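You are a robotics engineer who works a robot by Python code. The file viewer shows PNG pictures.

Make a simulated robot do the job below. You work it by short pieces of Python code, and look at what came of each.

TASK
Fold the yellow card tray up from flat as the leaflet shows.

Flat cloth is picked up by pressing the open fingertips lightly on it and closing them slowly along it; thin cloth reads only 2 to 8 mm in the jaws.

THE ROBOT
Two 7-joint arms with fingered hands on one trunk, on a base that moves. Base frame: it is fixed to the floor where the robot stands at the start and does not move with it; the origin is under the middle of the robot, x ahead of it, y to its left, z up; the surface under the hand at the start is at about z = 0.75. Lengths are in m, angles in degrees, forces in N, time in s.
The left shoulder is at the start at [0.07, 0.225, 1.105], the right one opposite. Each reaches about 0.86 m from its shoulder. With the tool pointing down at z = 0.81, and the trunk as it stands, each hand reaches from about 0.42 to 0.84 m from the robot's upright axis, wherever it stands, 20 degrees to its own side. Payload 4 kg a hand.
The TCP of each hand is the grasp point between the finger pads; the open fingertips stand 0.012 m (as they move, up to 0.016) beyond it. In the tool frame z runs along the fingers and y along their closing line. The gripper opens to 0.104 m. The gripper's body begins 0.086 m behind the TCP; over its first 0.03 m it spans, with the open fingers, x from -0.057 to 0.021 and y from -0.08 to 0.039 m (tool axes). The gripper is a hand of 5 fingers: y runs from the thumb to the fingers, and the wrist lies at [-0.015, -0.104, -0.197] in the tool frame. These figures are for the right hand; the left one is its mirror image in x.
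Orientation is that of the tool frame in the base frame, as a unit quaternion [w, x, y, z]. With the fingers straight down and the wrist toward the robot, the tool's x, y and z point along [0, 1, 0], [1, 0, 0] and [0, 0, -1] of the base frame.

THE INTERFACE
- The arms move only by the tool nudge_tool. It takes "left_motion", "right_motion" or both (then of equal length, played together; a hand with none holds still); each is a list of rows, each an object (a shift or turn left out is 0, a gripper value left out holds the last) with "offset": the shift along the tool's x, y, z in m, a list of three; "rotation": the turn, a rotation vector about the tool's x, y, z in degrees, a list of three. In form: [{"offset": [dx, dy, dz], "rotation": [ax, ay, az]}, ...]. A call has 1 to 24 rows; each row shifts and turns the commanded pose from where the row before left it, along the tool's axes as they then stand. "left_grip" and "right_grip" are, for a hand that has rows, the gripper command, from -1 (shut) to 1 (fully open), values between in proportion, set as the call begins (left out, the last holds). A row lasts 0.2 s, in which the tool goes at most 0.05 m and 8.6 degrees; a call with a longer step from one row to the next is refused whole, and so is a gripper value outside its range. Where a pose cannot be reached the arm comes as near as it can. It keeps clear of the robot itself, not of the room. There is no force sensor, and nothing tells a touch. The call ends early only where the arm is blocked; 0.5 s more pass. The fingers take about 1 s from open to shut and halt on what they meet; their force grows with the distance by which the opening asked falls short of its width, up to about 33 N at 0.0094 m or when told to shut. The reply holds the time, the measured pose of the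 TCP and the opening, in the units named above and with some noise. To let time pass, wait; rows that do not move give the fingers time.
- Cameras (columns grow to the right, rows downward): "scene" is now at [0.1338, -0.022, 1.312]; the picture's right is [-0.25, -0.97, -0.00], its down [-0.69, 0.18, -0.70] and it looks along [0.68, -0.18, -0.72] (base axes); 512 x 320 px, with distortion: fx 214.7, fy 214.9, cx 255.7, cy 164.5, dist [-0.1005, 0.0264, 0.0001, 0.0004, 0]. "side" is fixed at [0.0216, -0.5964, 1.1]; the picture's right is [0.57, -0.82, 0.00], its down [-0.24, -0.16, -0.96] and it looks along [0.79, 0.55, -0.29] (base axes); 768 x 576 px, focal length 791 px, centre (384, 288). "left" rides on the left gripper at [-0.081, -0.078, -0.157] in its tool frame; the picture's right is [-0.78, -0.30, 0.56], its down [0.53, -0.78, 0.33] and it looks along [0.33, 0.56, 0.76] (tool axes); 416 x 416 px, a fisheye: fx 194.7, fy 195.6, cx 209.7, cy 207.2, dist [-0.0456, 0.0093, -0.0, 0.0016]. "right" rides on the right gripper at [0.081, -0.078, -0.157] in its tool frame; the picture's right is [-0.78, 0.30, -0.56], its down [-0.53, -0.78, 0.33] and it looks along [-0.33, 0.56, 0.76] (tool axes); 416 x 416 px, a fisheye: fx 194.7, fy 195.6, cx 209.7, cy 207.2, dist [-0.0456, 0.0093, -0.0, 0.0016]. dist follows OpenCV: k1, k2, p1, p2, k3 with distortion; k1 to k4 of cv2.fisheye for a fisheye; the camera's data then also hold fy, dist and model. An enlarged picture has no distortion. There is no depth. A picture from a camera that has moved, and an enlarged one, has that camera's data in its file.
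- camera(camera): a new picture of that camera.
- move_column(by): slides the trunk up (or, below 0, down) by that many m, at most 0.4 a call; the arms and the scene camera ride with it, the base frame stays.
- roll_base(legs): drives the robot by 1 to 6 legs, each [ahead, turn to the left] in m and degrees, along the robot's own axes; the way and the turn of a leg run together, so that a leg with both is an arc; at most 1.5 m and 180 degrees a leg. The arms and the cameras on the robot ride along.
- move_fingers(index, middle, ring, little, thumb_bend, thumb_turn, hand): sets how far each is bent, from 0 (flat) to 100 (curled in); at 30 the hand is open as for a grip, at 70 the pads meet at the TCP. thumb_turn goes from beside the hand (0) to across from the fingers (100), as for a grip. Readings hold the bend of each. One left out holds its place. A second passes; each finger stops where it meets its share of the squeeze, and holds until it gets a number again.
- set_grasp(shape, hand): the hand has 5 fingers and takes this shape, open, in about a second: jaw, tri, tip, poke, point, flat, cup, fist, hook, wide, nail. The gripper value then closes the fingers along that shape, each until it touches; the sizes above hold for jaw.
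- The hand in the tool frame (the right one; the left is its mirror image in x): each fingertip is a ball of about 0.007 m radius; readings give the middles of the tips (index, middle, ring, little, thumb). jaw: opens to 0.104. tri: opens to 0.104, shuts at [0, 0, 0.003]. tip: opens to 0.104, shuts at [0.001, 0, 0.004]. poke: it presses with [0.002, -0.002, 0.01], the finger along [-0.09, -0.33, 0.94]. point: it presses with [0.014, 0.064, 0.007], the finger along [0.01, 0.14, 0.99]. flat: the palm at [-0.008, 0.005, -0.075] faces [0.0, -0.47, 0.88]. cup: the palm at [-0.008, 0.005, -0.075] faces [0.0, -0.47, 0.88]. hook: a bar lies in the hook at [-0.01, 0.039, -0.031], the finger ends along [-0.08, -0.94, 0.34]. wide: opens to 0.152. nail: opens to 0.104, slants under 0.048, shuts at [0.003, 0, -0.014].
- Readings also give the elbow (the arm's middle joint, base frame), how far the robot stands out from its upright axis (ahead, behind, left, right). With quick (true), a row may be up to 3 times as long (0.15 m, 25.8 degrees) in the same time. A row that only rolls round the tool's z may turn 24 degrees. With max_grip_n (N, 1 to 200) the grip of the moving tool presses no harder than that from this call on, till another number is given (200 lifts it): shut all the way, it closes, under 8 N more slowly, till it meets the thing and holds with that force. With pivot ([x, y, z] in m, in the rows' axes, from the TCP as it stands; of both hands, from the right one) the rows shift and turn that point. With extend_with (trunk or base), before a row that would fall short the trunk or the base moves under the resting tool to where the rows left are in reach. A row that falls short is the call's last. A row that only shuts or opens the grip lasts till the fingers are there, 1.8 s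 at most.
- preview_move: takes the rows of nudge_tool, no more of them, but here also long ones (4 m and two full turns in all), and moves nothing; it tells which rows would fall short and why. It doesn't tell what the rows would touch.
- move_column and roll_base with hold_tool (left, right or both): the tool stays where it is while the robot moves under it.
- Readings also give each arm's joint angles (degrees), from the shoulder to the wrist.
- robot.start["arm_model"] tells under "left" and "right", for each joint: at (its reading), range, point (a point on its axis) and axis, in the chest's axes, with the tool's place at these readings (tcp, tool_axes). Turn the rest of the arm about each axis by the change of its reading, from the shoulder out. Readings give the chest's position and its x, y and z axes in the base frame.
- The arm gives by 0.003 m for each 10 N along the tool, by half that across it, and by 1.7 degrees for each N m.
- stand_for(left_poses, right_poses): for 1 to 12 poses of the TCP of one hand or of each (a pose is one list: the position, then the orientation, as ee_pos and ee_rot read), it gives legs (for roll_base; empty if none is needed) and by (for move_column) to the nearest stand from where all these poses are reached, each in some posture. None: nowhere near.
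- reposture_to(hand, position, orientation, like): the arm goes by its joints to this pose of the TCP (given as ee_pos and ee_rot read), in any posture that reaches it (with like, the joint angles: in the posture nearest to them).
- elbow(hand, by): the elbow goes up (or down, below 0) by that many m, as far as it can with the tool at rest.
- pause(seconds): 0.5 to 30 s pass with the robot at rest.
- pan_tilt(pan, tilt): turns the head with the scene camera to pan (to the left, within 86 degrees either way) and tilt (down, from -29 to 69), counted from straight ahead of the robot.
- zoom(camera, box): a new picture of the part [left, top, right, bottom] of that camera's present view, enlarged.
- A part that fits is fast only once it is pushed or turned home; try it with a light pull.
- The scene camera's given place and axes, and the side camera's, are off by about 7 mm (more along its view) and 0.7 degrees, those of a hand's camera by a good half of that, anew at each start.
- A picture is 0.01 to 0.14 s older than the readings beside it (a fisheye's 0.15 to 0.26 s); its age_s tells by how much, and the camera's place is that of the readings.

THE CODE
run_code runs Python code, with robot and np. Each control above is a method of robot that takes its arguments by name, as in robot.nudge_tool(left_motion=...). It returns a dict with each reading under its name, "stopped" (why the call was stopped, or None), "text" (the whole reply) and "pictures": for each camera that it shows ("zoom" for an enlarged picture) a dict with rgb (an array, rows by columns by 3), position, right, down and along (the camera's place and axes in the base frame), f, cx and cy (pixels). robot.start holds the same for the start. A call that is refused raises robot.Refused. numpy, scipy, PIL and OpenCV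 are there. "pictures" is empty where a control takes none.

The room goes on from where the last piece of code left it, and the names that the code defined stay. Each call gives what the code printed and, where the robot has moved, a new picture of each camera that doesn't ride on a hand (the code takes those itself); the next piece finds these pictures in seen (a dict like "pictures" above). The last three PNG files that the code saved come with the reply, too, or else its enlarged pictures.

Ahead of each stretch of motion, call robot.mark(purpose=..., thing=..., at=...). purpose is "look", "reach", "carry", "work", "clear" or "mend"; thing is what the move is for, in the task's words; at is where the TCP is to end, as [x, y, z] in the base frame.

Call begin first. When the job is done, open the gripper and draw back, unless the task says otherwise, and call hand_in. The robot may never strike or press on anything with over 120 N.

Request:
begin()

```text
The code runs in /workdir/runs/start0.
time_s: 0.0
left_ee_pos: [0.5425, 0.089, 1.0149]
left_ee_rot: [0.0, 0.708, 0.706, 0.0]
left_opening: 0.1035
left_shape: jaw
left_bend: [30.0, 30.0, 30.0, 30.0, 30.0, 97.0]
left_fingertips: [[-0.0068, 0.0582, 0.0029], [0.0113, 0.0588, 0.0039], [0.0277, 0.0595, 0.0004], [0.0428, 0.0571, -0.0179], [-0.0012, -0.0587, 0.0018]]
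left_joint angles: [70.0, 21.2, -44.9, 109.6, 41.5, -115.2, 55.0]
left_elbow: [0.373, 0.33, 1.0111]
right_ee_pos: [0.423, -0.3138, 1.0199]
right_ee_rot: [0.0, 0.708, 0.707, 0.0]
right_opening: 0.1039
right_shape: jaw
right_bend: [30.0, 30.0, 30.0, 30.0, 30.0, 97.0]
right_fingertips: [[0.007, 0.0575, 0.0035], [-0.0109, 0.0591, 0.0033], [-0.0282, 0.0589, 0.0005], [-0.043, 0.0568, -0.0195], [-0.0002, -0.0595, 0.0014]]
right_joint angles: [5.0, 114.2, 8.9, 133.2, 88.4, -57.8, 52.4]
right_elbow: [0.0789, -0.5249, 1.2436]
trunk travel left (down, up): [-0.6, 0.34]
robot x, y, heading: [-0.0019, 0.0011, -0.0]
stands out: [0.618, 0.27, 0.405, 0.605]
chest position: [-0.0004, -0.0001, 1.1051]
chest axes: [[1.0, 0.0, -0.0002], [0.0, 1.0, 0.0001], [0.0002, -0.0001, 1.0]]
head pan, tilt: [-14.6, 45.8]
at 0 s; pictures: scene, side
```

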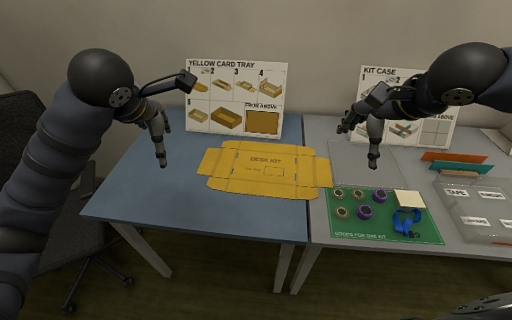

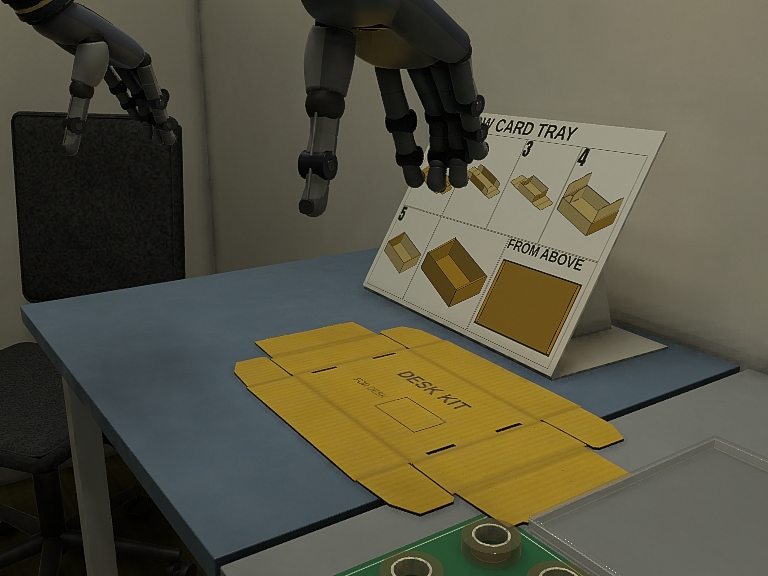

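```python
from PIL import Image
def save(p,name): Image.fromarray(np.asarray(p['rgb']).astype('uint8')).save(name)
a=robot.zoom(camera='scene',box=[180,55,295,140]); save(a['pictures']['zoom'],'a.png')
print(a['text'])
b=robot.zoom(camera='scene',box=[190,125,340,215]); save(b['pictures']['zoom'],'b.png')
c=robot.zoom(camera='side',box=[355,100,675,385]); save(c['pictures']['zoom'],'c.png')
print(robot.start.keys())
print(robot.start['arm_model'])
```

```text
3.59 times; it has an f, cx and cy of its own
dict_keys(['stopped', 'text', 'time_s', 'left_ee_pos', 'left_ee_rot', 'left_opening', 'left_shape', 'left_bend', 'left_fingertips', 'left_joint angles', 'left_elbow', 'right_ee_pos', 'right_ee_rot', 'right_opening', 'right_shape', 'right_bend', 'right_fingertips', 'right_joint angles', 'right_elbow', 'trunk travel left (down, up)', 'robot x, y, heading', 'stands out', 'chest position', 'chest axes', 'head pan, tilt', 'pictures', 'arm_model'])
{'left': {'at': [70.04, 21.18, -44.89, 109.65, 41.47, -115.17, 54.98], 'range': [[-66.0, 170.0], [-23.0, 147.0], [-147.0, 147.0], [2.0, 144.0], [-164.0, 164.0], [-115.0, 115.0], [-172.0, 172.0]], 'point': [[0.0698, 0.1551, 0.0001], [0.0698, 0.2251, 0.0001], [0.1566, 0.2609, -0.0314], [0.3687, 0.3312, -0.0934], [0.4042, 0.2601, -0.0308], [0.4376, 0.1038, 0.1067], [0.4707, 0.1038, 0.0628]], 'axis': [[0.0, -1.0, 0.0001], [0.3412, 0.0001, 0.94], [-0.8765, -0.3613, 0.3182], [-0.0001, -0.6607, -0.7507], [-0.1587, 0.7412, -0.6523], [-0.654, -0.5739, -0.4929], [-0.602, 0.0001, 0.7985]], 'slides': [False, False, False, False, False, False, False], 'tcp': [0.5421, 0.0888, -0.0905], 'tool_axes': [[0.0, 1.0, -0.0001], [1.0, 0.0, 0.0002], [0.0002, -0.0001, -1.0]]}, 'right': {'at': [4.96, 114.22, 8.9, 133.18, 88.43, -57.78, 52.39], 'range': [[-66.0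, 170.0], [-23.0, 147.0], [-147.0, 147.0], [2.0, 144.0], [-164.0, 164.0], [-115.0, 115.0], [-172.0, 172.0]], 'point': [[0.0698, -0.1549, 0.0001], [0.0698, -0.2249, 0.0001], [0.0663, -0.3152, 0.0406], [0.0775, -0.5246, 0.1395], [0.1631, -0.4705, 0.1372], [0.3176, -0.3292, 0.113], [0.3507, -0.3292, 0.069]], 'axis': [[0.0, -1.0, 0.0001], [-0.9962, 0.0, -0.0866], [-0.0355, -0.912, 0.4087], [-0.2321, 0.4053, 0.8842], [0.7331, 0.6703, -0.1148], [0.6327, -0.6102, 0.4768], [0.602, 0.0002, -0.7985]], 'slides': [False, False, False, False, False, False, False], 'tcp': [0.4221, -0.3141, -0.0843], 'tool_axes': [[-0.0002, 1.0, 0.0001], [1.0, 0.0002, 0.0002], [0.0002, 0.0001, -1.0]]}}
at 0 s; pictures: a.png, b.png, c.png
```

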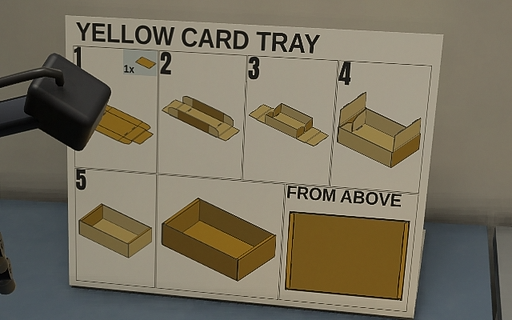

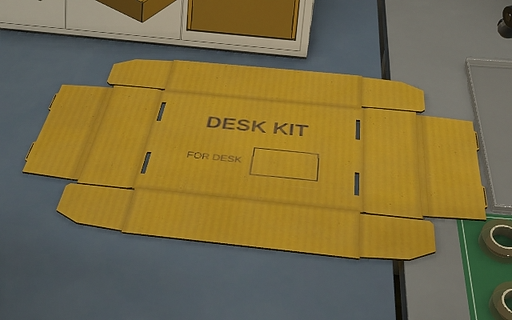

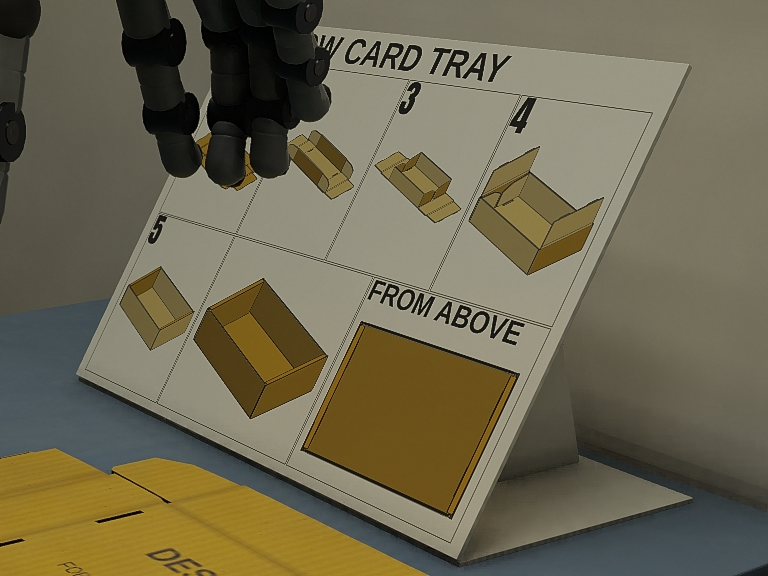

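```python
a=robot.zoom(camera='scene',box=[205,65,255,100]); save(a['pictures']['zoom'],'a.png')
b=robot.zoom(camera='side',box=[220,300,640,540]); save(b['pictures']['zoom'],'b.png')
c=robot.zoom(camera='side',box=[455,130,645,270]); save(c['pictures']['zoom'],'c.png')
for k,v in robot.start['pictures'].items(): print(k,{kk:vv for kk,vv in v.items() if kk!='rgb'})
print({kk:vv for kk,vv in b['pictures']['zoom'].items() if kk!='rgb'})
```

```text
scene {'position': array([ 0.1338, -0.022 ,  1.312 ]), 'right': array([-2.524e-01, -9.676e-01, -1.000e-04]), 'down': array([-0.6933,  0.1809, -0.6975]), 'along': array([ 0.675 , -0.176 , -0.7166]), 'f': 214.7, 'cx': 255.7, 'cy': 164.5, 'fy': 214.9, 'dist': array([-1.005e-01,  2.640e-02,  1.000e-04,  4.000e-04,  0.000e+00]), 'model': 'radial', 'age_s': 0.102}
right {'position': array([ 0.3434, -0.233 ,  1.1776]), 'right': array([ 0.2948, -0.7756,  0.5581]), 'down': array([-0.7763, -0.5349, -0.3334]), 'along': array([ 0.5572, -0.3349, -0.7599]), 'f': 194.7, 'cx': 209.7, 'cy': 207.2, 'fy': 195.6, 'dist': array([-0.0456,  0.0093, -0.    ,  0.0016]), 'model': 'fisheye', 'age_s': 0.207}
left {'position': array([0.4656, 0.0068, 1.1712]), 'right': array([-0.2956, -0.7764, -0.5567]), 'down': array([-0.7773,  0.5342, -0.3323]), 'along': array([ 0.5554,  0.3345, -0.7614]), 'f': 194.7, 'cx': 209.7, 'cy': 207.2, 'fy': 195.6, 'dist': array([-0.0456,  0.0093, -0.    ,  0.0016]), 'model': 'fisheye', 'age_s': 0.251}
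side {'position': array([ 0.0216, -0.5964,  1.1   ]), 'right': array([ 0.5718, -0.8204,  0.    ]), 'down': array([-0.2352, -0.164 , -0.958 ]), 'along': array([ 0.7859,  0.5478, -0.2867]), 'f': 791.3, 'cx': 384.0, 'cy': 288.0, 'age_s': 0.076}
{'position': array([ 0.0216, -0.5964,  1.1   ]), 'right': array([ 0.5718, -0.8204,  0.    ]), 'down': array([-0.2352, -0.164 , -0.958 ]), 'along': array([ 0.7859,  0.5478, -0.2867]), 'f': 1446.9, 'cx': 299.9, 'cy': 49.4, 'age_s': 0.076}
at 0 s; pictures: a.png, b.png, c.png
```

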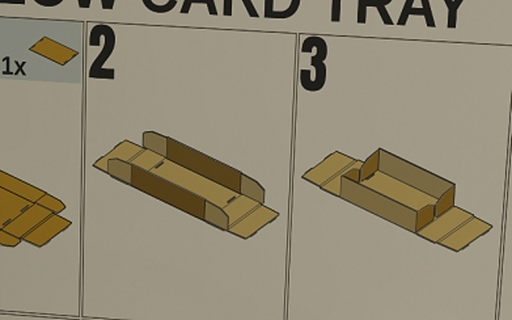

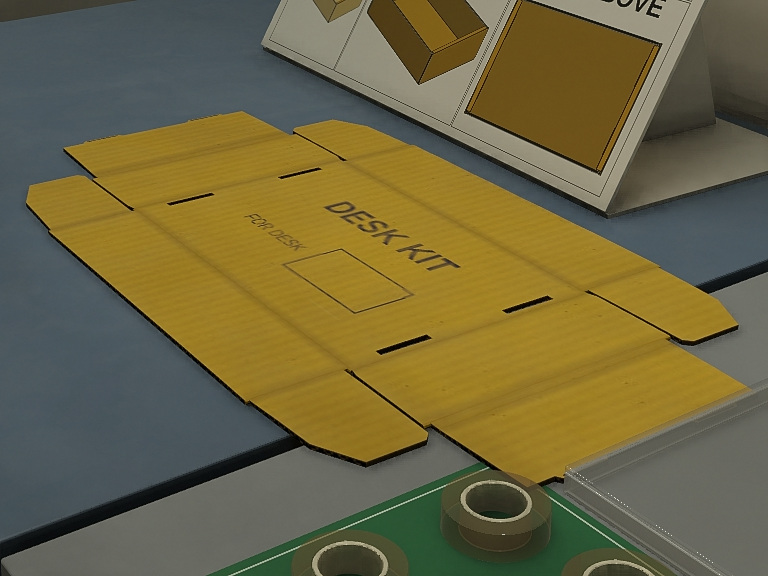

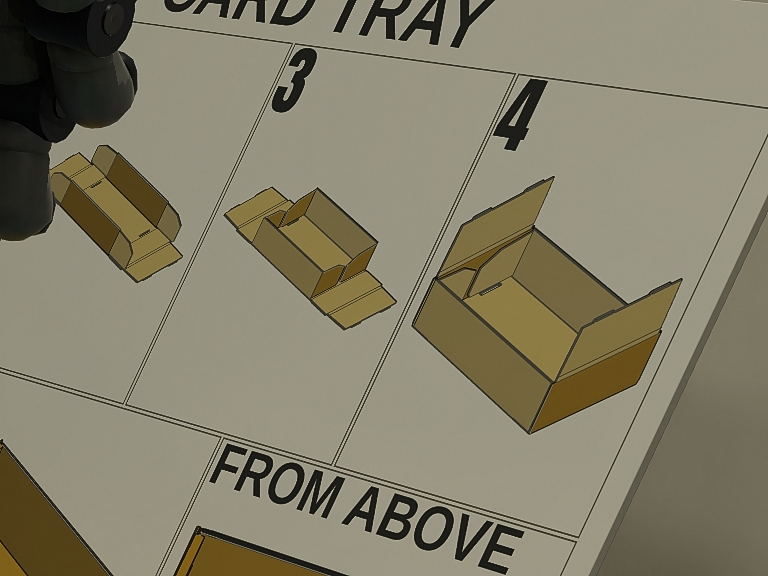

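```python
import cv2
def ray(p,u,v):
    fy=p.get('fy',p['f'])
    x=(u-p['cx'])/p['f']; y=(v-p['cy'])/fy
    if 'dist' in p and p.get('model')=='fisheye':
        K=np.array([[p['f'],0,p['cx']],[0,fy,p['cy']],[0,0,1]])
        x,y=cv2.fisheye.undistortPoints(np.array([[[u,v]]],float),K,np.array(p['dist'],float))[0,0]
    elif 'dist' in p:
        K=np.array([[p['f'],0,p['cx']],[0,fy,p['cy']],[0,0,1]])
        x,y=cv2.undistortPoints(np.array([[[u,v]]],float),K,np.array(p['dist'],float))[0,0]
    d=np.array(p['along'])+x*np.array(p['right'])+y*np.array(p['down'])
    return np.array(p['position']),d/np.linalg.norm(d)
def onz(p,u,v,z=0.753):
    o,d=ray(p,u,v); return o+d*(z-o[2])/d[2]
def tri(*obs):
    A=np.zeros((3,3));B=np.zeros(3);rs=[]
    for p,u,v in obs:
        o,d=ray(p,u,v);M=np.eye(3)-np.outer(d,d);A+=M;B+=M@o;rs.append((o,M))
    X=np.linalg.solve(A,B)
    return X,[np.linalg.norm(M@(X-o)) for o,M in rs]
def proj(p,X):
    X=np.atleast_2d(X)-np.array(p['position'])
    c=np.stack([X@p['right'],X@p['down'],X@p['along']],1)
    fy=p.get('fy',p['f'])
    K=np.array([[p['f'],0,p['cx']],[0,fy,p['cy']],[0,0,1]])
    if p.get('model')=='fisheye':
        return cv2.fisheye.projectPoints(c[None].astype(float),np.zeros(3),np.zeros(3),K,np.array(p['dist'],float))[0][0]
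    return cv2.projectPoints(c.astype(float),np.zeros(3),np.zeros(3),K,np.array(p.get('dist',np.zeros(5)),float))[0][:,0]
def Z(cam,box,name=None,up=1):
    p=robot.zoom(camera=cam,box=[int(x) for x in box])['pictures']['zoom']
    if name:
        im=Image.fromarray(np.asarray(p['rgb']).astype('uint8'))
        if up!=1: im=im.resize((im.width*up,im.height*up),Image.LANCZOS)
        im.save(name)
    return p
np.set_printoptions(precision=4,suppress=True)
zs1=Z('scene',[190,135,275,200],'a.png',2)
zs2=Z('scene',[260,135,345,205],'b.png',2)
zd=b['pictures']['zoom']
zr=Z('side',[400,380,660,560],'c.png',1)
```

```text
at 0 s; pictures: a.png, b.png, c.png
```

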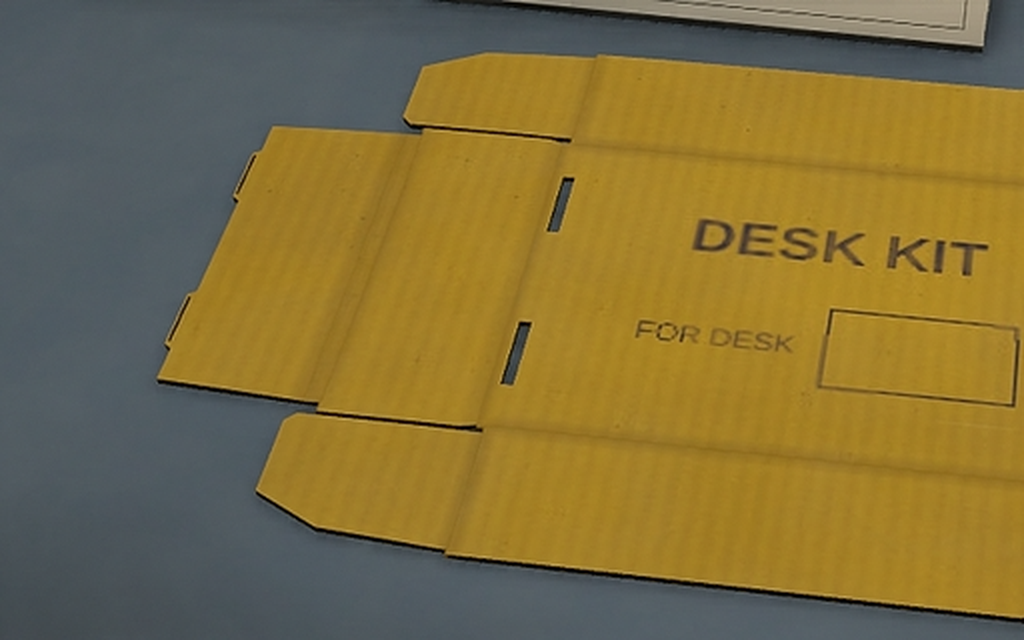

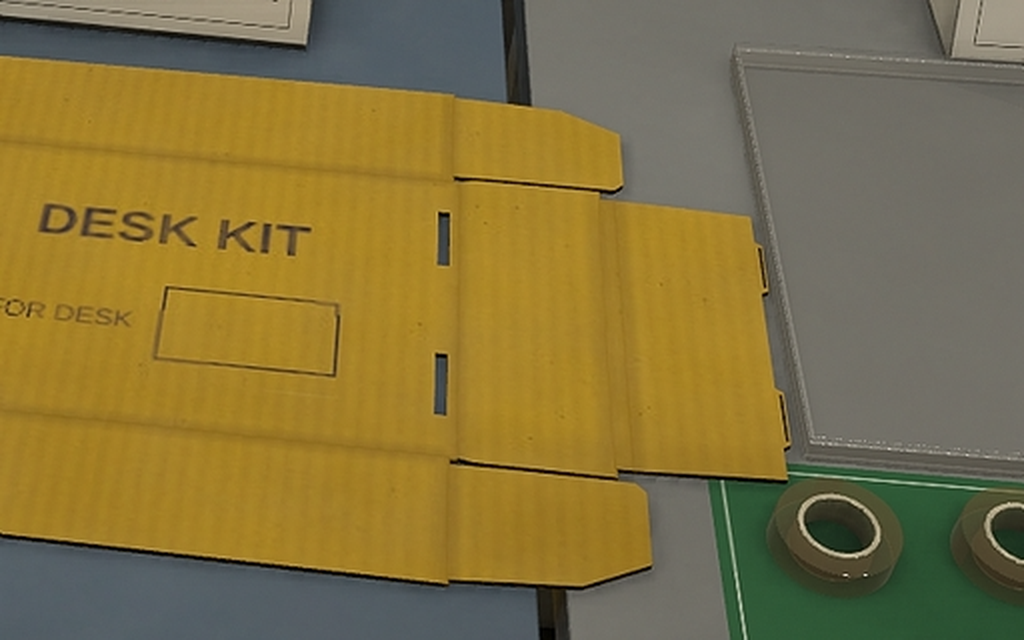

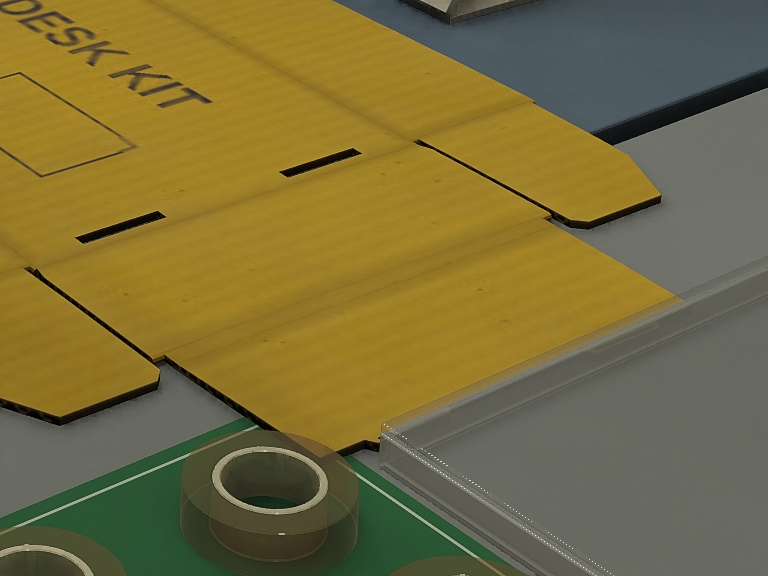

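```python
L={'floor far-left':(572,141),'floor near-left':(483,428),'farwall top left':(599,55),'nearwall top left':(446,553),
'earFL tip outer':(422,66),'earFL chamfer':(487,53),'earFL tip inner':(404,118),'earNL tip outer':(257,490),'earNL chamf':(317,526),'earNL tip in':(285,419),
'outer top far':(424,129),'outer top near':(318,409),'inner end far':(273,127),'inner end near':(158,379),'tab far a':(253,153),'tab far b':(234,197),'tab near a':(188,294),'tab near b':(166,345),
'slotF a':(569,178),'slotF b':(553,232),'slotN a':(525,322),'slotN b':(507,385),'roll2 far':(407,134),'roll2 near':(298,400)}
for k,(u,v) in L.items(): print('L',k,onz(zs1,u/2,v/2))
R={'floor far-right':(456,179),'floor near-right':(452,460),'farwall top right':(454,95),'nearwall top right':(448,581),
'earFR tip outer':(621,134),'earFR chamfer':(563,112),'earFR tip inner':(622,186),'earNR tip outer':(652,566),'earNR chamf':(584,585),'earNR tip in':(647,489),
'outer top far':(600,194),'outer top near':(617,475),'inner end far':(751,217),'inner end near':(787,479),'tab far a':(763,245),'tab far b':(768,293),'tab near a':(785,392),'tab near b':(791,446),
'slotF a':(444,212),'slotF b':(443,266),'slotN a':(441,354),'slotN b':(440,415),'roll2 far':(617,201),'roll2 near':(634,470),
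'lid corner near':(808,442),'lid corner far':(735,46),'tape':(838,524)}
for k,(u,v) in R.items(): print('R',k,onz(zs2,u/2,v/2))
print(tri((zs2,452/2,460/2),(zr,28,268)))
print(tri((zs2,456/2,179/2),(zr,417,141)))
print(tri((zs2,454/2,95/2),(zr,533,101)))
print(tri((zs2,621/2,134/2),(zr,661,196)))
print(tri((zs2,584/2,585/2),(zr,60,417)))
print(tri((zs1,158/2,379/2),(zd,64,148)))
print(tri((zs1,273/2,127/2),(zd,243,111)))
print(tri((zs1,446/2,553/2),(zd,50,231)))
s=robot.start['pictures']['scene']
print('leaflet',onz(zs1,983/2,48/2,.75),onz(s,184,131,.75), tri((zs1,983/2,46/2),(zd,606,213)))
print('table',onz(s,80,214,.75),onz(s,307,240,.75),onz(s,303,115,.75))
```

```text
L floor far-left [ 0.7582 -0.1145  0.753 ]
L floor near-left [ 0.6179 -0.0545  0.753 ]
L farwall top left [ 0.8084 -0.1361  0.753 ]
L nearwall top left [ 0.5671 -0.0334  0.753 ]
L earFL tip outer [ 0.82   -0.0633  0.753 ]
L earFL chamfer [ 0.8216 -0.0909  0.753 ]
L earFL tip inner [ 0.7892 -0.0513  0.753 ]
L earNL tip outer [0.6099 0.0249 0.753 ]
L earNL chamf [0.5893 0.0068 0.753 ]
L earNL tip in [0.6396 0.0123 0.753 ]
L outer top far [ 0.7804 -0.0581  0.753 ]
L outer top near [0.6414 0.0005 0.753 ]
L inner end far [0.797  0.0007 0.753 ]
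L inner end near [0.6701 0.0543 0.753 ]
L tab far a [0.7833 0.01   0.753 ]
L tab far b [0.7593 0.0196 0.753 ]
L tab near a [0.7104 0.0408 0.753 ]
L tab near b [0.6862 0.0505 0.753 ]
L slotF a [ 0.7371 -0.109   0.753 ]
L slotF b [ 0.7087 -0.0971  0.753 ]
L slotN a [ 0.6646 -0.078   0.753 ]
L slotN b [ 0.6357 -0.0662  0.753 ]
L roll2 far [ 0.7791 -0.0511  0.753 ]
L roll2 near [0.6474 0.0069 0.753 ]
R floor far-right [ 0.672  -0.3254  0.753 ]
R floor near-right [ 0.5308 -0.266   0.753 ]
R farwall top right [ 0.7231 -0.3454  0.753 ]
R nearwall top right [ 0.4809 -0.2441  0.753 ]
R earFR tip outer [ 0.6806 -0.4057  0.753 ]
R earFR chamfer [ 0.7003 -0.3874  0.753 ]
R earFR tip inner [ 0.6503 -0.3916  0.753 ]
R earNR tip outer [ 0.4687 -0.3159  0.753 ]
R earNR chamf [ 0.4674 -0.2894  0.753 ]
R earNR tip in [ 0.5004 -0.3295  0.753 ]
R outer top far [ 0.6481 -0.3805  0.753 ]
R outer top near [ 0.509  -0.3218  0.753 ]
R inner end far [ 0.6195 -0.4352  0.753 ]
R inner end near [ 0.4916 -0.3812  0.753 ]
R tab far a [ 0.6034 -0.432   0.753 ]
R tab far b [ 0.5783 -0.4206  0.753 ]
R tab near a [ 0.5296 -0.4013  0.753 ]
R tab near b [ 0.5052 -0.3903  0.753 ]
R slotF a [ 0.6545 -0.3129  0.753 ]
R slotF b [ 0.6252 -0.3006  0.753 ]
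R slotN a [ 0.5808 -0.2818  0.753 ]
R slotN b [ 0.5521 -0.2698  0.753 ]
R roll2 far [ 0.6424 -0.3855  0.753 ]
R roll2 near [ 0.5096 -0.3289  0.753 ]
R lid corner near [ 0.5054 -0.3974  0.753 ]
R lid corner far [ 0.7227 -0.4824  0.753 ]
R tape [ 0.4686 -0.3887  0.753 ]
(array([ 0.5304, -0.2656,  0.7589]), [np.float64(0.0033660943794858195), np.float64(0.003366094379485841)])
(array([ 0.6702, -0.3247,  0.7595]), [np.float64(0.0035275817179293246), np.float64(0.0035275817179294387)])
(array([ 0.7205, -0.3443,  0.7597]), [np.float64(0.0033169948937402803), np.float64(0.003316994893740353)])
(array([ 0.6766, -0.4029,  0.7608]), [np.float64(0.0028788077515061474), np.float64(0.002878807751506376)])
(array([ 0.4839, -0.3011,  0.7419]), [np.float64(0.009449279986685558), np.float64(0.009449279986685627)])
(array([0.6716, 0.0524, 0.7575]), [np.float64(0.004517213674625398), np.float64(0.004517213674625521)])
(array([ 0.7985, -0.0013,  0.7576]), [np.float64(0.004885227620669029), np.float64(0.004885227620669106)])
(array([ 0.569 , -0.0349,  0.7569]), [np.float64(0.004213805393961191), np.float64(0.0042138053939611226)])
leaflet [ 0.7756 -0.2947  0.75  ] [0.9403 0.0921 0.75  ] (array([ 0.7688, -0.2924,  0.7612]), [np.float64(0.003484266465376064), np.float64(0.0034842664653759875)])
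table [0.5926 0.4313 0.75  ] [ 0.3465 -0.2236  0.75  ] [ 0.9248 -0.4614  0.75  ]
at 0 s; pictures: none, as the robot has not moved
```

```python
z1=Z('side',[270,130,398,226],'a.png')
z2=Z('side',[380,110,508,206],'b.png')
r=robot.camera(camera='right')['pictures']['right']; l=robot.camera(camera='left')['pictures']['left']
Image.fromarray(np.hstack([l['rgb'],r['rgb']]).astype('uint8')).resize((1664,832),Image.LANCZOS).save('c.png')
```

```text
at 0 s; pictures: a.png, b.png, c.png
```

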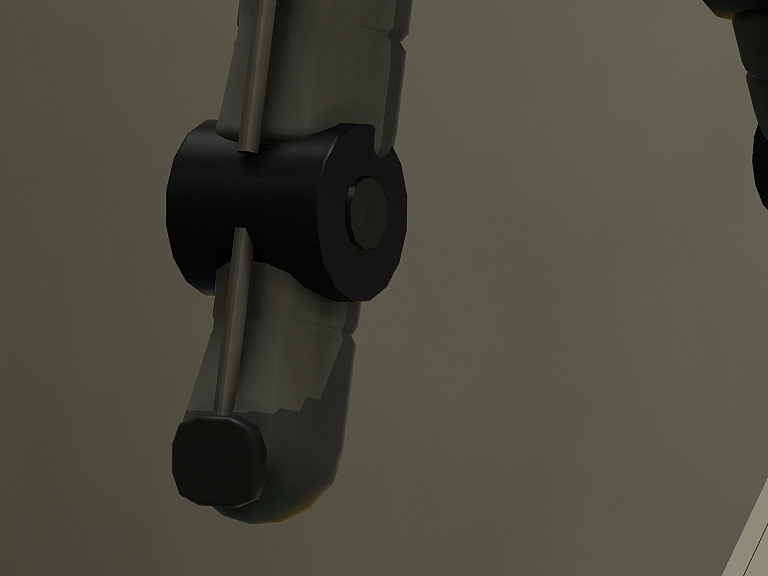

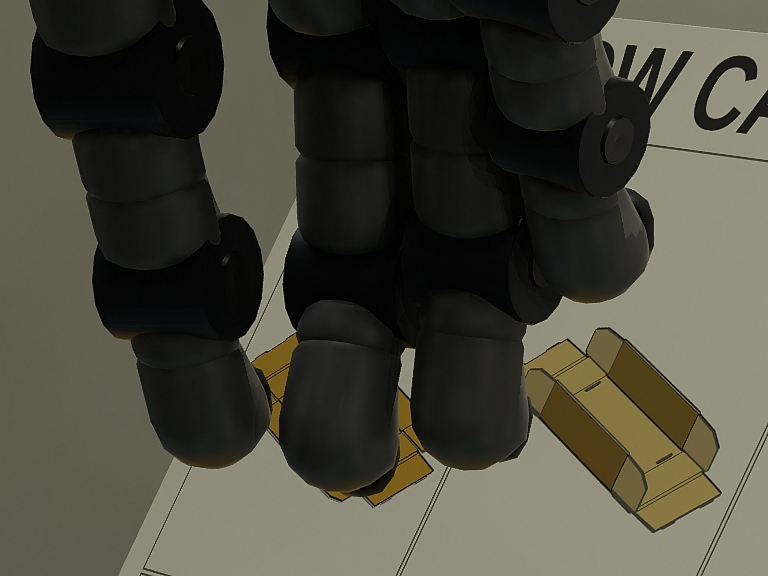

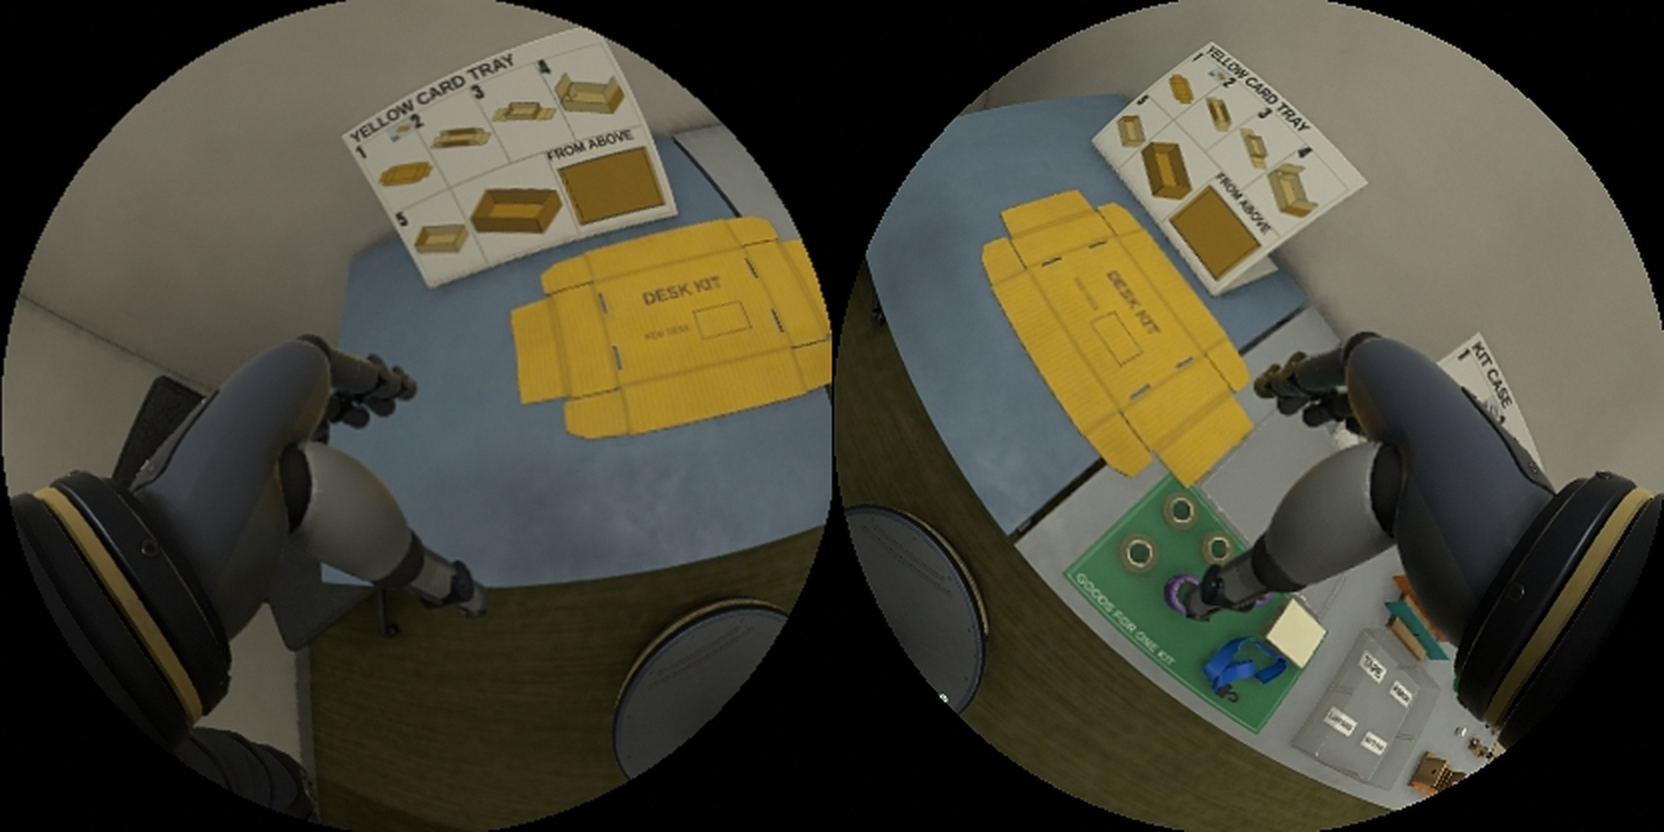

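```python
from scipy.spatial.transform import Rotation as Rot
from scipy.optimize import least_squares
AM=robot.start['arm_model']
def fk(hand,q,full=False):
    m=AM[hand]; T=np.eye(4); pts=[]
    for i in range(7):
        a=np.array(m['axis'][i]);a=a/np.linalg.norm(a);p=np.array(m['point'][i])
        pts.append(T[:3,:3]@p+T[:3,3])
        R=Rot.from_rotvec(a*np.radians(q[i]-m['at'][i])).as_matrix()
        Ti=np.eye(4);Ti[:3,:3]=R;Ti[:3,3]=p-R@p;T=T@Ti
    P=T[:3,:3]@np.array(m['tcp'])+T[:3,3]; R=T[:3,:3]@np.array(m['tool_axes']).T
    return (P,R,pts) if full else (P,R)
def ik(hand,P,R,q0=None,chest=(np.array([0,0,1.105]),np.eye(3)),n=6):
    m=AM[hand]; lo,hi=np.array(m['range']).T
    Pc=chest[1].T@(P-chest[0]);Rc=chest[1].T@R
    best=None;rng=np.random.default_rng(0)
    for k in range(n):
        q=np.clip(np.array(q0 if q0 is not None else m['at'],float)+(rng.normal(size=7)*35 if k else 0),lo+1,hi-1)
        def f(q):
            p,r=fk(hand,q); return np.r_[(p-Pc)*1000,Rot.from_matrix(r@Rc.T).as_rotvec()*300,0.3*((q-(lo+hi)/2)/(hi-lo)*2)**3]
        s=least_squares(f,q,bounds=(lo,hi),max_nfev=60)
        e=np.linalg.norm(s.fun[:6])
        if best is None or e<best[0]: best=(e,s.x)
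        if e<0.5: break
    return best
def Rt(yaw=0,pitch=0,roll=0):
    # yaw about base z; pitch>0: fingers tilt toward +y of tool (forward); roll about tool y
    R0=np.array([[0,1,0],[1,0,0],[0,0,-1.]])
    return Rot.from_euler('z',yaw,degrees=True).as_matrix()@R0@Rot.from_euler('x',-pitch,degrees=True).as_matrix()@Rot.from_euler('y',roll,degrees=True).as_matrix()
print(Rt(0,30)[:,2])
for yaw in (-45,-20,0,30,60,90,110):
    for pitch in (0,30):
        e,q=ik('right',np.array([0.62,-0.15,0.78]),Rt(yaw,pitch))
        print(yaw,pitch,round(e,1),q.round(0))
zl=Z('left',[245,95,415,235],'a.png')
zr2=Z('right',[60,85,230,255],'b.png')
```

```text
[ 0.5    0.    -0.866]
-45 0 0.0 [  56.   20.  -61.   84.   18. -103.   90.]
-45 30 0.0 [  39.   10.  -55.   86.  -31. -102.   83.]
-20 0 0.0 [ 56.  29. -64.  92.  25. -87.  73.]
-20 30 0.0 [ 34.  24. -55. 101. -23. -81.  74.]
0 0 0.0 [ 47.  30. -51.  94.  27. -78.  46.]
0 30 0.0 [ 26.  30. -44. 105. -12. -58.  58.]
30 0 0.0 [ 46.  32. -45.  89.  48. -67.   8.]
30 30 0.0 [ 34.  45. -50.  99.  31. -25.  25.]
60 0 0.0 [ 51.  31. -46.  77.  72. -69. -33.]
60 30 0.0 [ 34.  34. -31.  78.  98. -50. -61.]
90 0 0.0 [ 62.  26. -55.  58.  92. -79. -70.]
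90 30 0.0 [ 53.  23. -35.  42. 108. -85. -92.]
110 0 0.0 [ 70.  20. -65.  41. 101. -89. -94.]
110 30 22.6 [ 70.  12. -63.   7. -56. 103.  64.]
at 0 s; pictures: a.png, b.png
```

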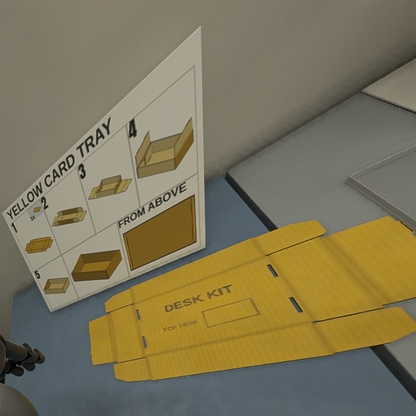

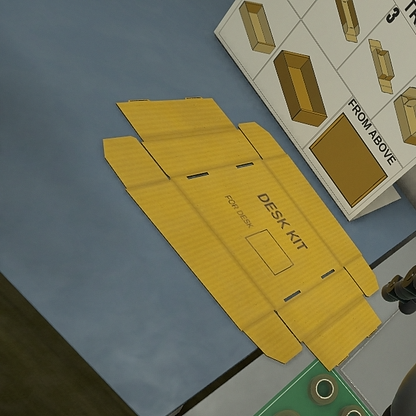

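```python
def rectify(p,c,ang,z,W=0.56,H=0.36,res=0.0005):
    # image x = to the right (-u), image y = toward robot (-v)
    a=np.radians(ang); v=np.array([np.cos(a),np.sin(a),0]); u=np.array([-np.sin(a),np.cos(a),0])
    xs=np.arange(-W/2,W/2,res); ys=np.arange(-H/2,H/2,res)
    X,Y=np.meshgrid(xs,ys)
    P=np.array([c[0],c[1],z])-X[...,None]*u-Y[...,None]*v
    uv=proj(p,P.reshape(-1,3)).reshape(X.shape+(2,)).astype(np.float32)
    return cv2.remap(np.asarray(p['rgb']).astype('uint8'),uv[...,0]-0.5*0,uv[...,1]-0.5*0,cv2.INTER_CUBIC)
C0=np.array([0.6447,-0.1901]);A0=-22.5
zsc=Z('scene',[190,125,340,215])
zl=Z('left',[265,90,415,240]); 
ims=[rectify(p,C0,A0,0.753) for p in (zsc,zd,zl,zr2)]
for im in ims:
    h,w=im.shape[:2]
    for k in range(-5,6):
        cv2.line(im,(w//2+k*100,0),(w//2+k*100,h),(255,0,0),1); cv2.line(im,(0,h//2+k*100),(w,h//2+k*100),(255,0,0),1)
Image.fromarray(np.vstack([np.hstack(ims[:2]),np.hstack(ims[2:])])).save('a.png')
```

```text
at 0 s; pictures: none, as the robot has not moved
```

View /workdir/runs/start0/a.png

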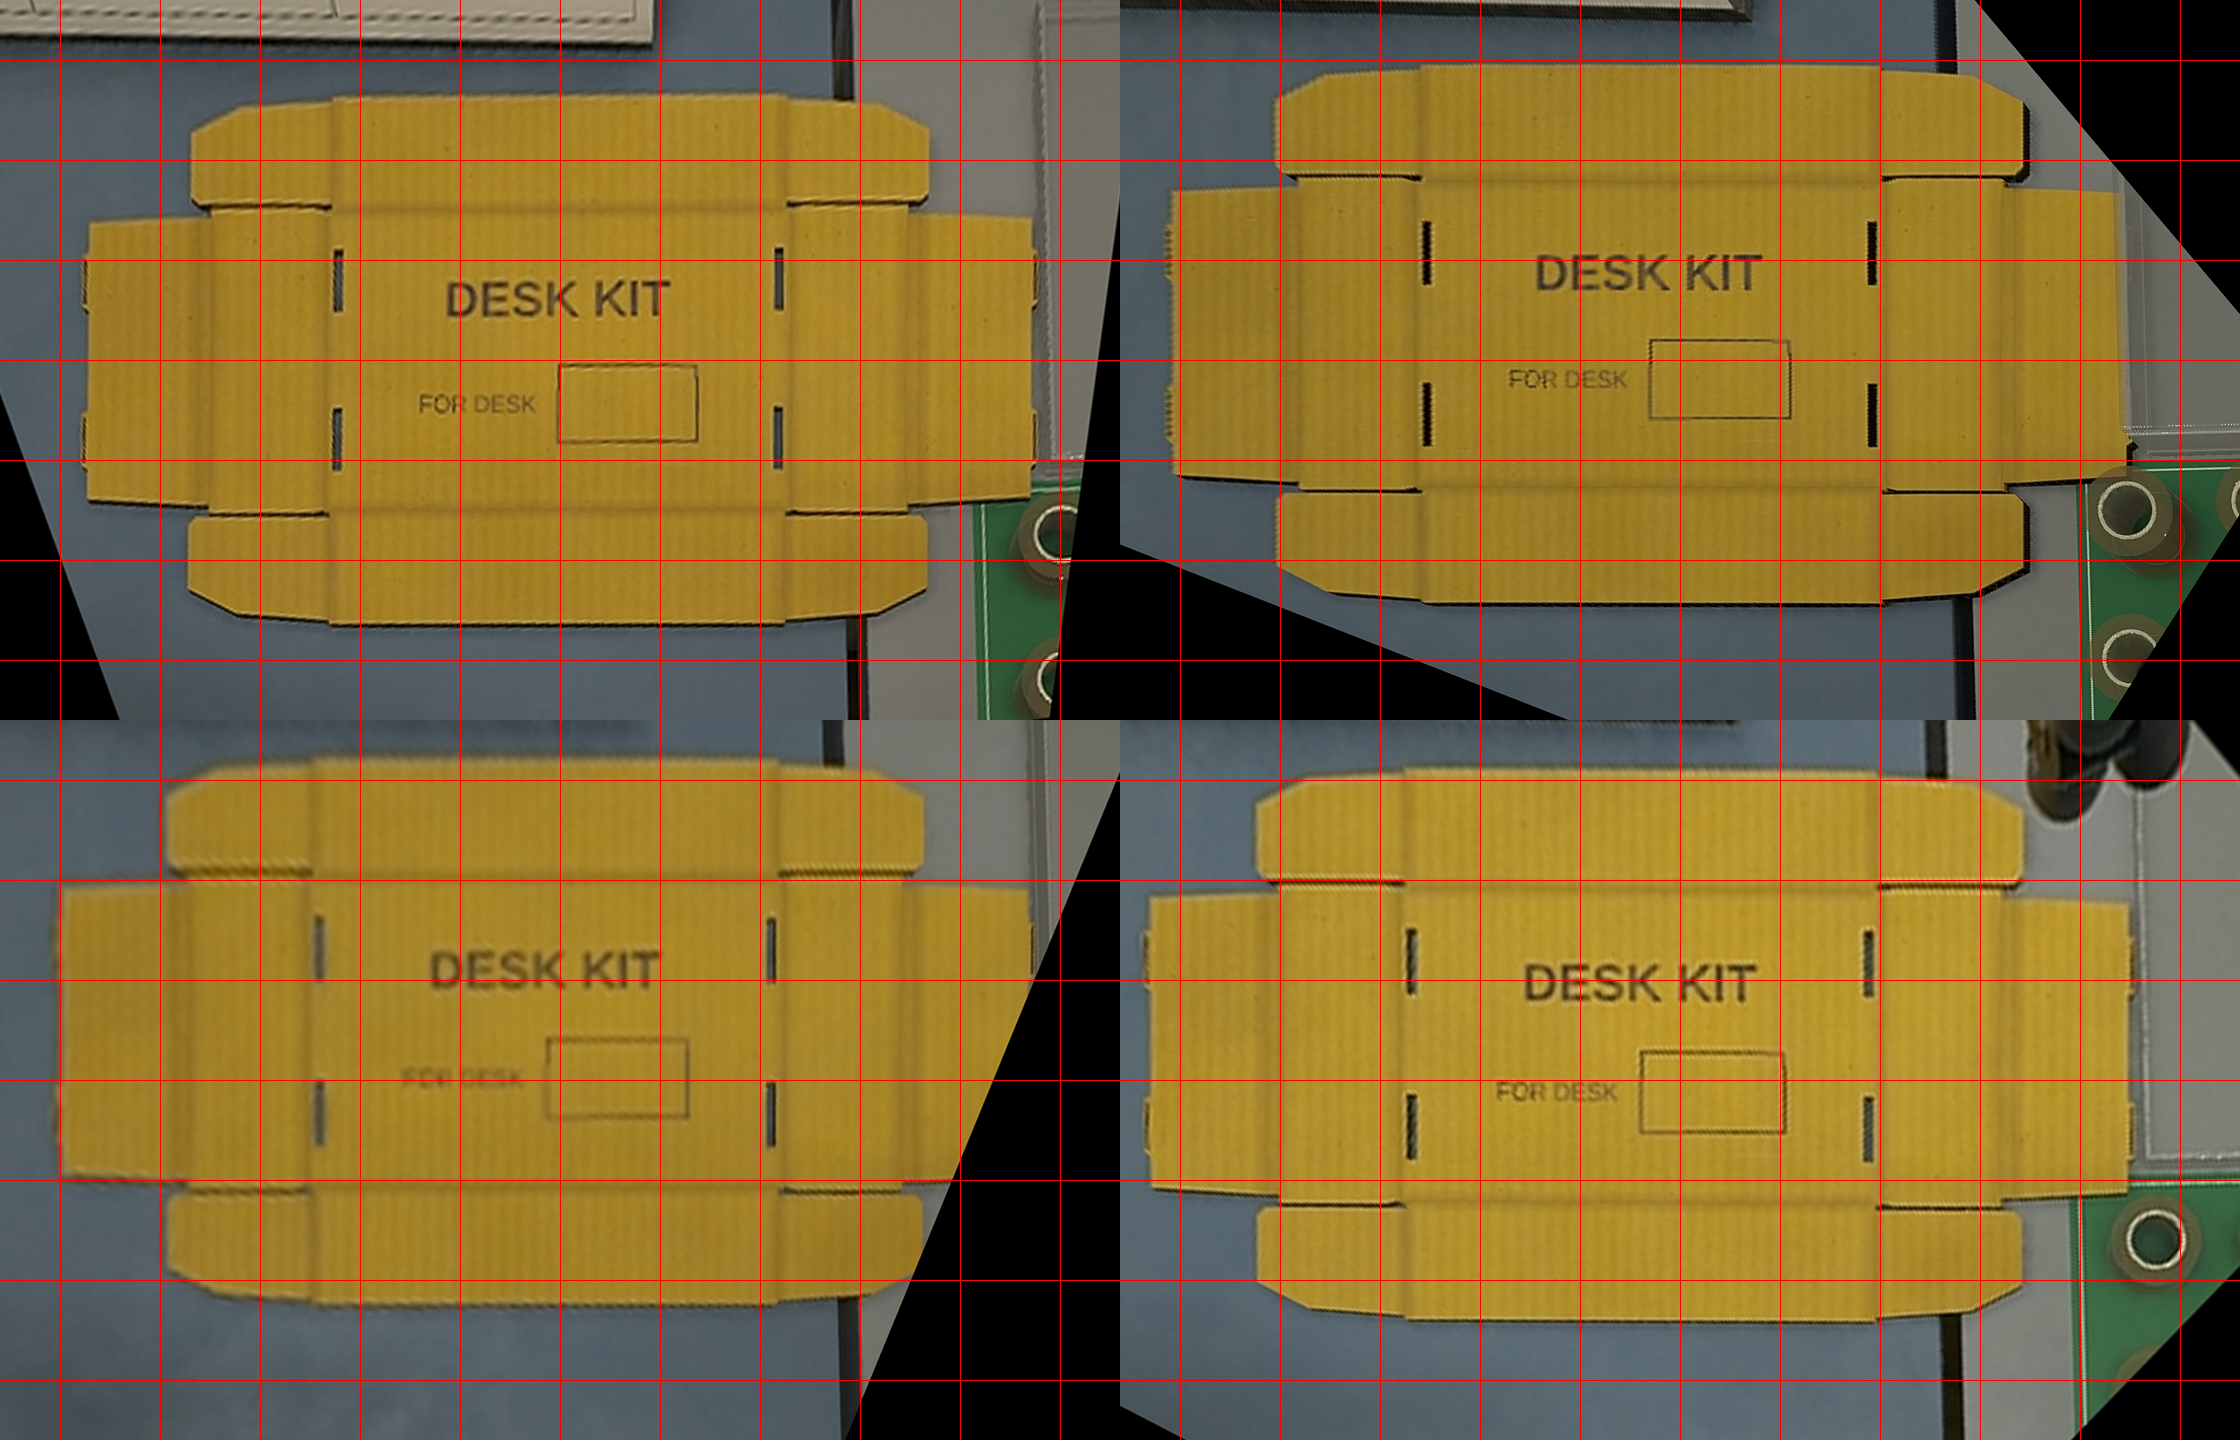

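```python
def Rq(q): return Rot.from_quat([q[1],q[2],q[3],q[0]]).as_matrix()
def tipsW(rd,h): return np.array(rd[h+'_ee_pos'])+np.array(rd[h+'_fingertips'])@Rq(rd[h+'_ee_rot']).T
S0=robot.start
def tile(items,name,cols=3,size=512):
    ims=[]
    for im in items:
        im=np.asarray(im).astype('uint8'); ims.append(im)
    h=max(i.shape[0] for i in ims); w=max(i.shape[1] for i in ims)
    rows=(len(ims)+cols-1)//cols; out=np.zeros((h*rows,w*cols,3),'uint8')
    for k,i in enumerate(ims): out[(k//cols)*h:(k//cols)*h+i.shape[0],(k%cols)*w:(k%cols)*w+i.shape[1]]=i
    Image.fromarray(out).save(name)
def gam(im,g=0.6): return (255*(np.asarray(im)/255.)**g).astype('uint8')
def zoom_at(cam,X,half,base=None):
    p0=base or robot.camera(camera=cam)['pictures'][cam]
    u,v=proj(p0,X)[0]; H,W=p0['rgb'].shape[:2]
    hw=half;hh=half*H/W
    u=np.clip(u,hw,W-hw);v=np.clip(v,hh,H-hh)
    return Z(cam,[u-hw,v-hh,u+hw,v+hh])
def circ(p,Xs,r=0.007,im=None,col=(255,0,0)):
    im=gam(p['rgb']).copy() if im is None else im
    for X in np.atleast_2d(Xs):
        u,v=proj(p,X)[0]; d=(X-p['position'])@p['along']
        cv2.circle(im,(int(u*16),int(v*16)),int(16*r*p['f']/d),col,1,cv2.LINE_AA,4)
    return im
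TZ=[]
for cam,h,half in (('scene','left',42),('scene','right',42),('side','left',64),('side','right',64),('left','left',35),('right','right',35)):
    T=tipsW(S0,h); p=zoom_at(cam,T[4],half); TZ.append((cam,h,p,T))
tile([circ(p,T) for c,h,p,T in TZ],'a.png',3)
for c,h,p,T in TZ: print(c,h,proj(p,T[[0,4]]).round(1).tolist())
```

```text
scene left [[297.5, -24.1], [267.2, 164.1]]
scene right [[58.3, -24.3], [250.1, 162.5]]
side left [[981.6, 236.8], [389.0, 289.3]]
side right [[991.5, 151.7], [388.8, 292.9]]
left left [[58.8, -290.3], [196.5, 177.8]]
right right [[357.8, -288.1], [224.7, 179.7]]
at 0 s; pictures: none, as the robot has not moved
```

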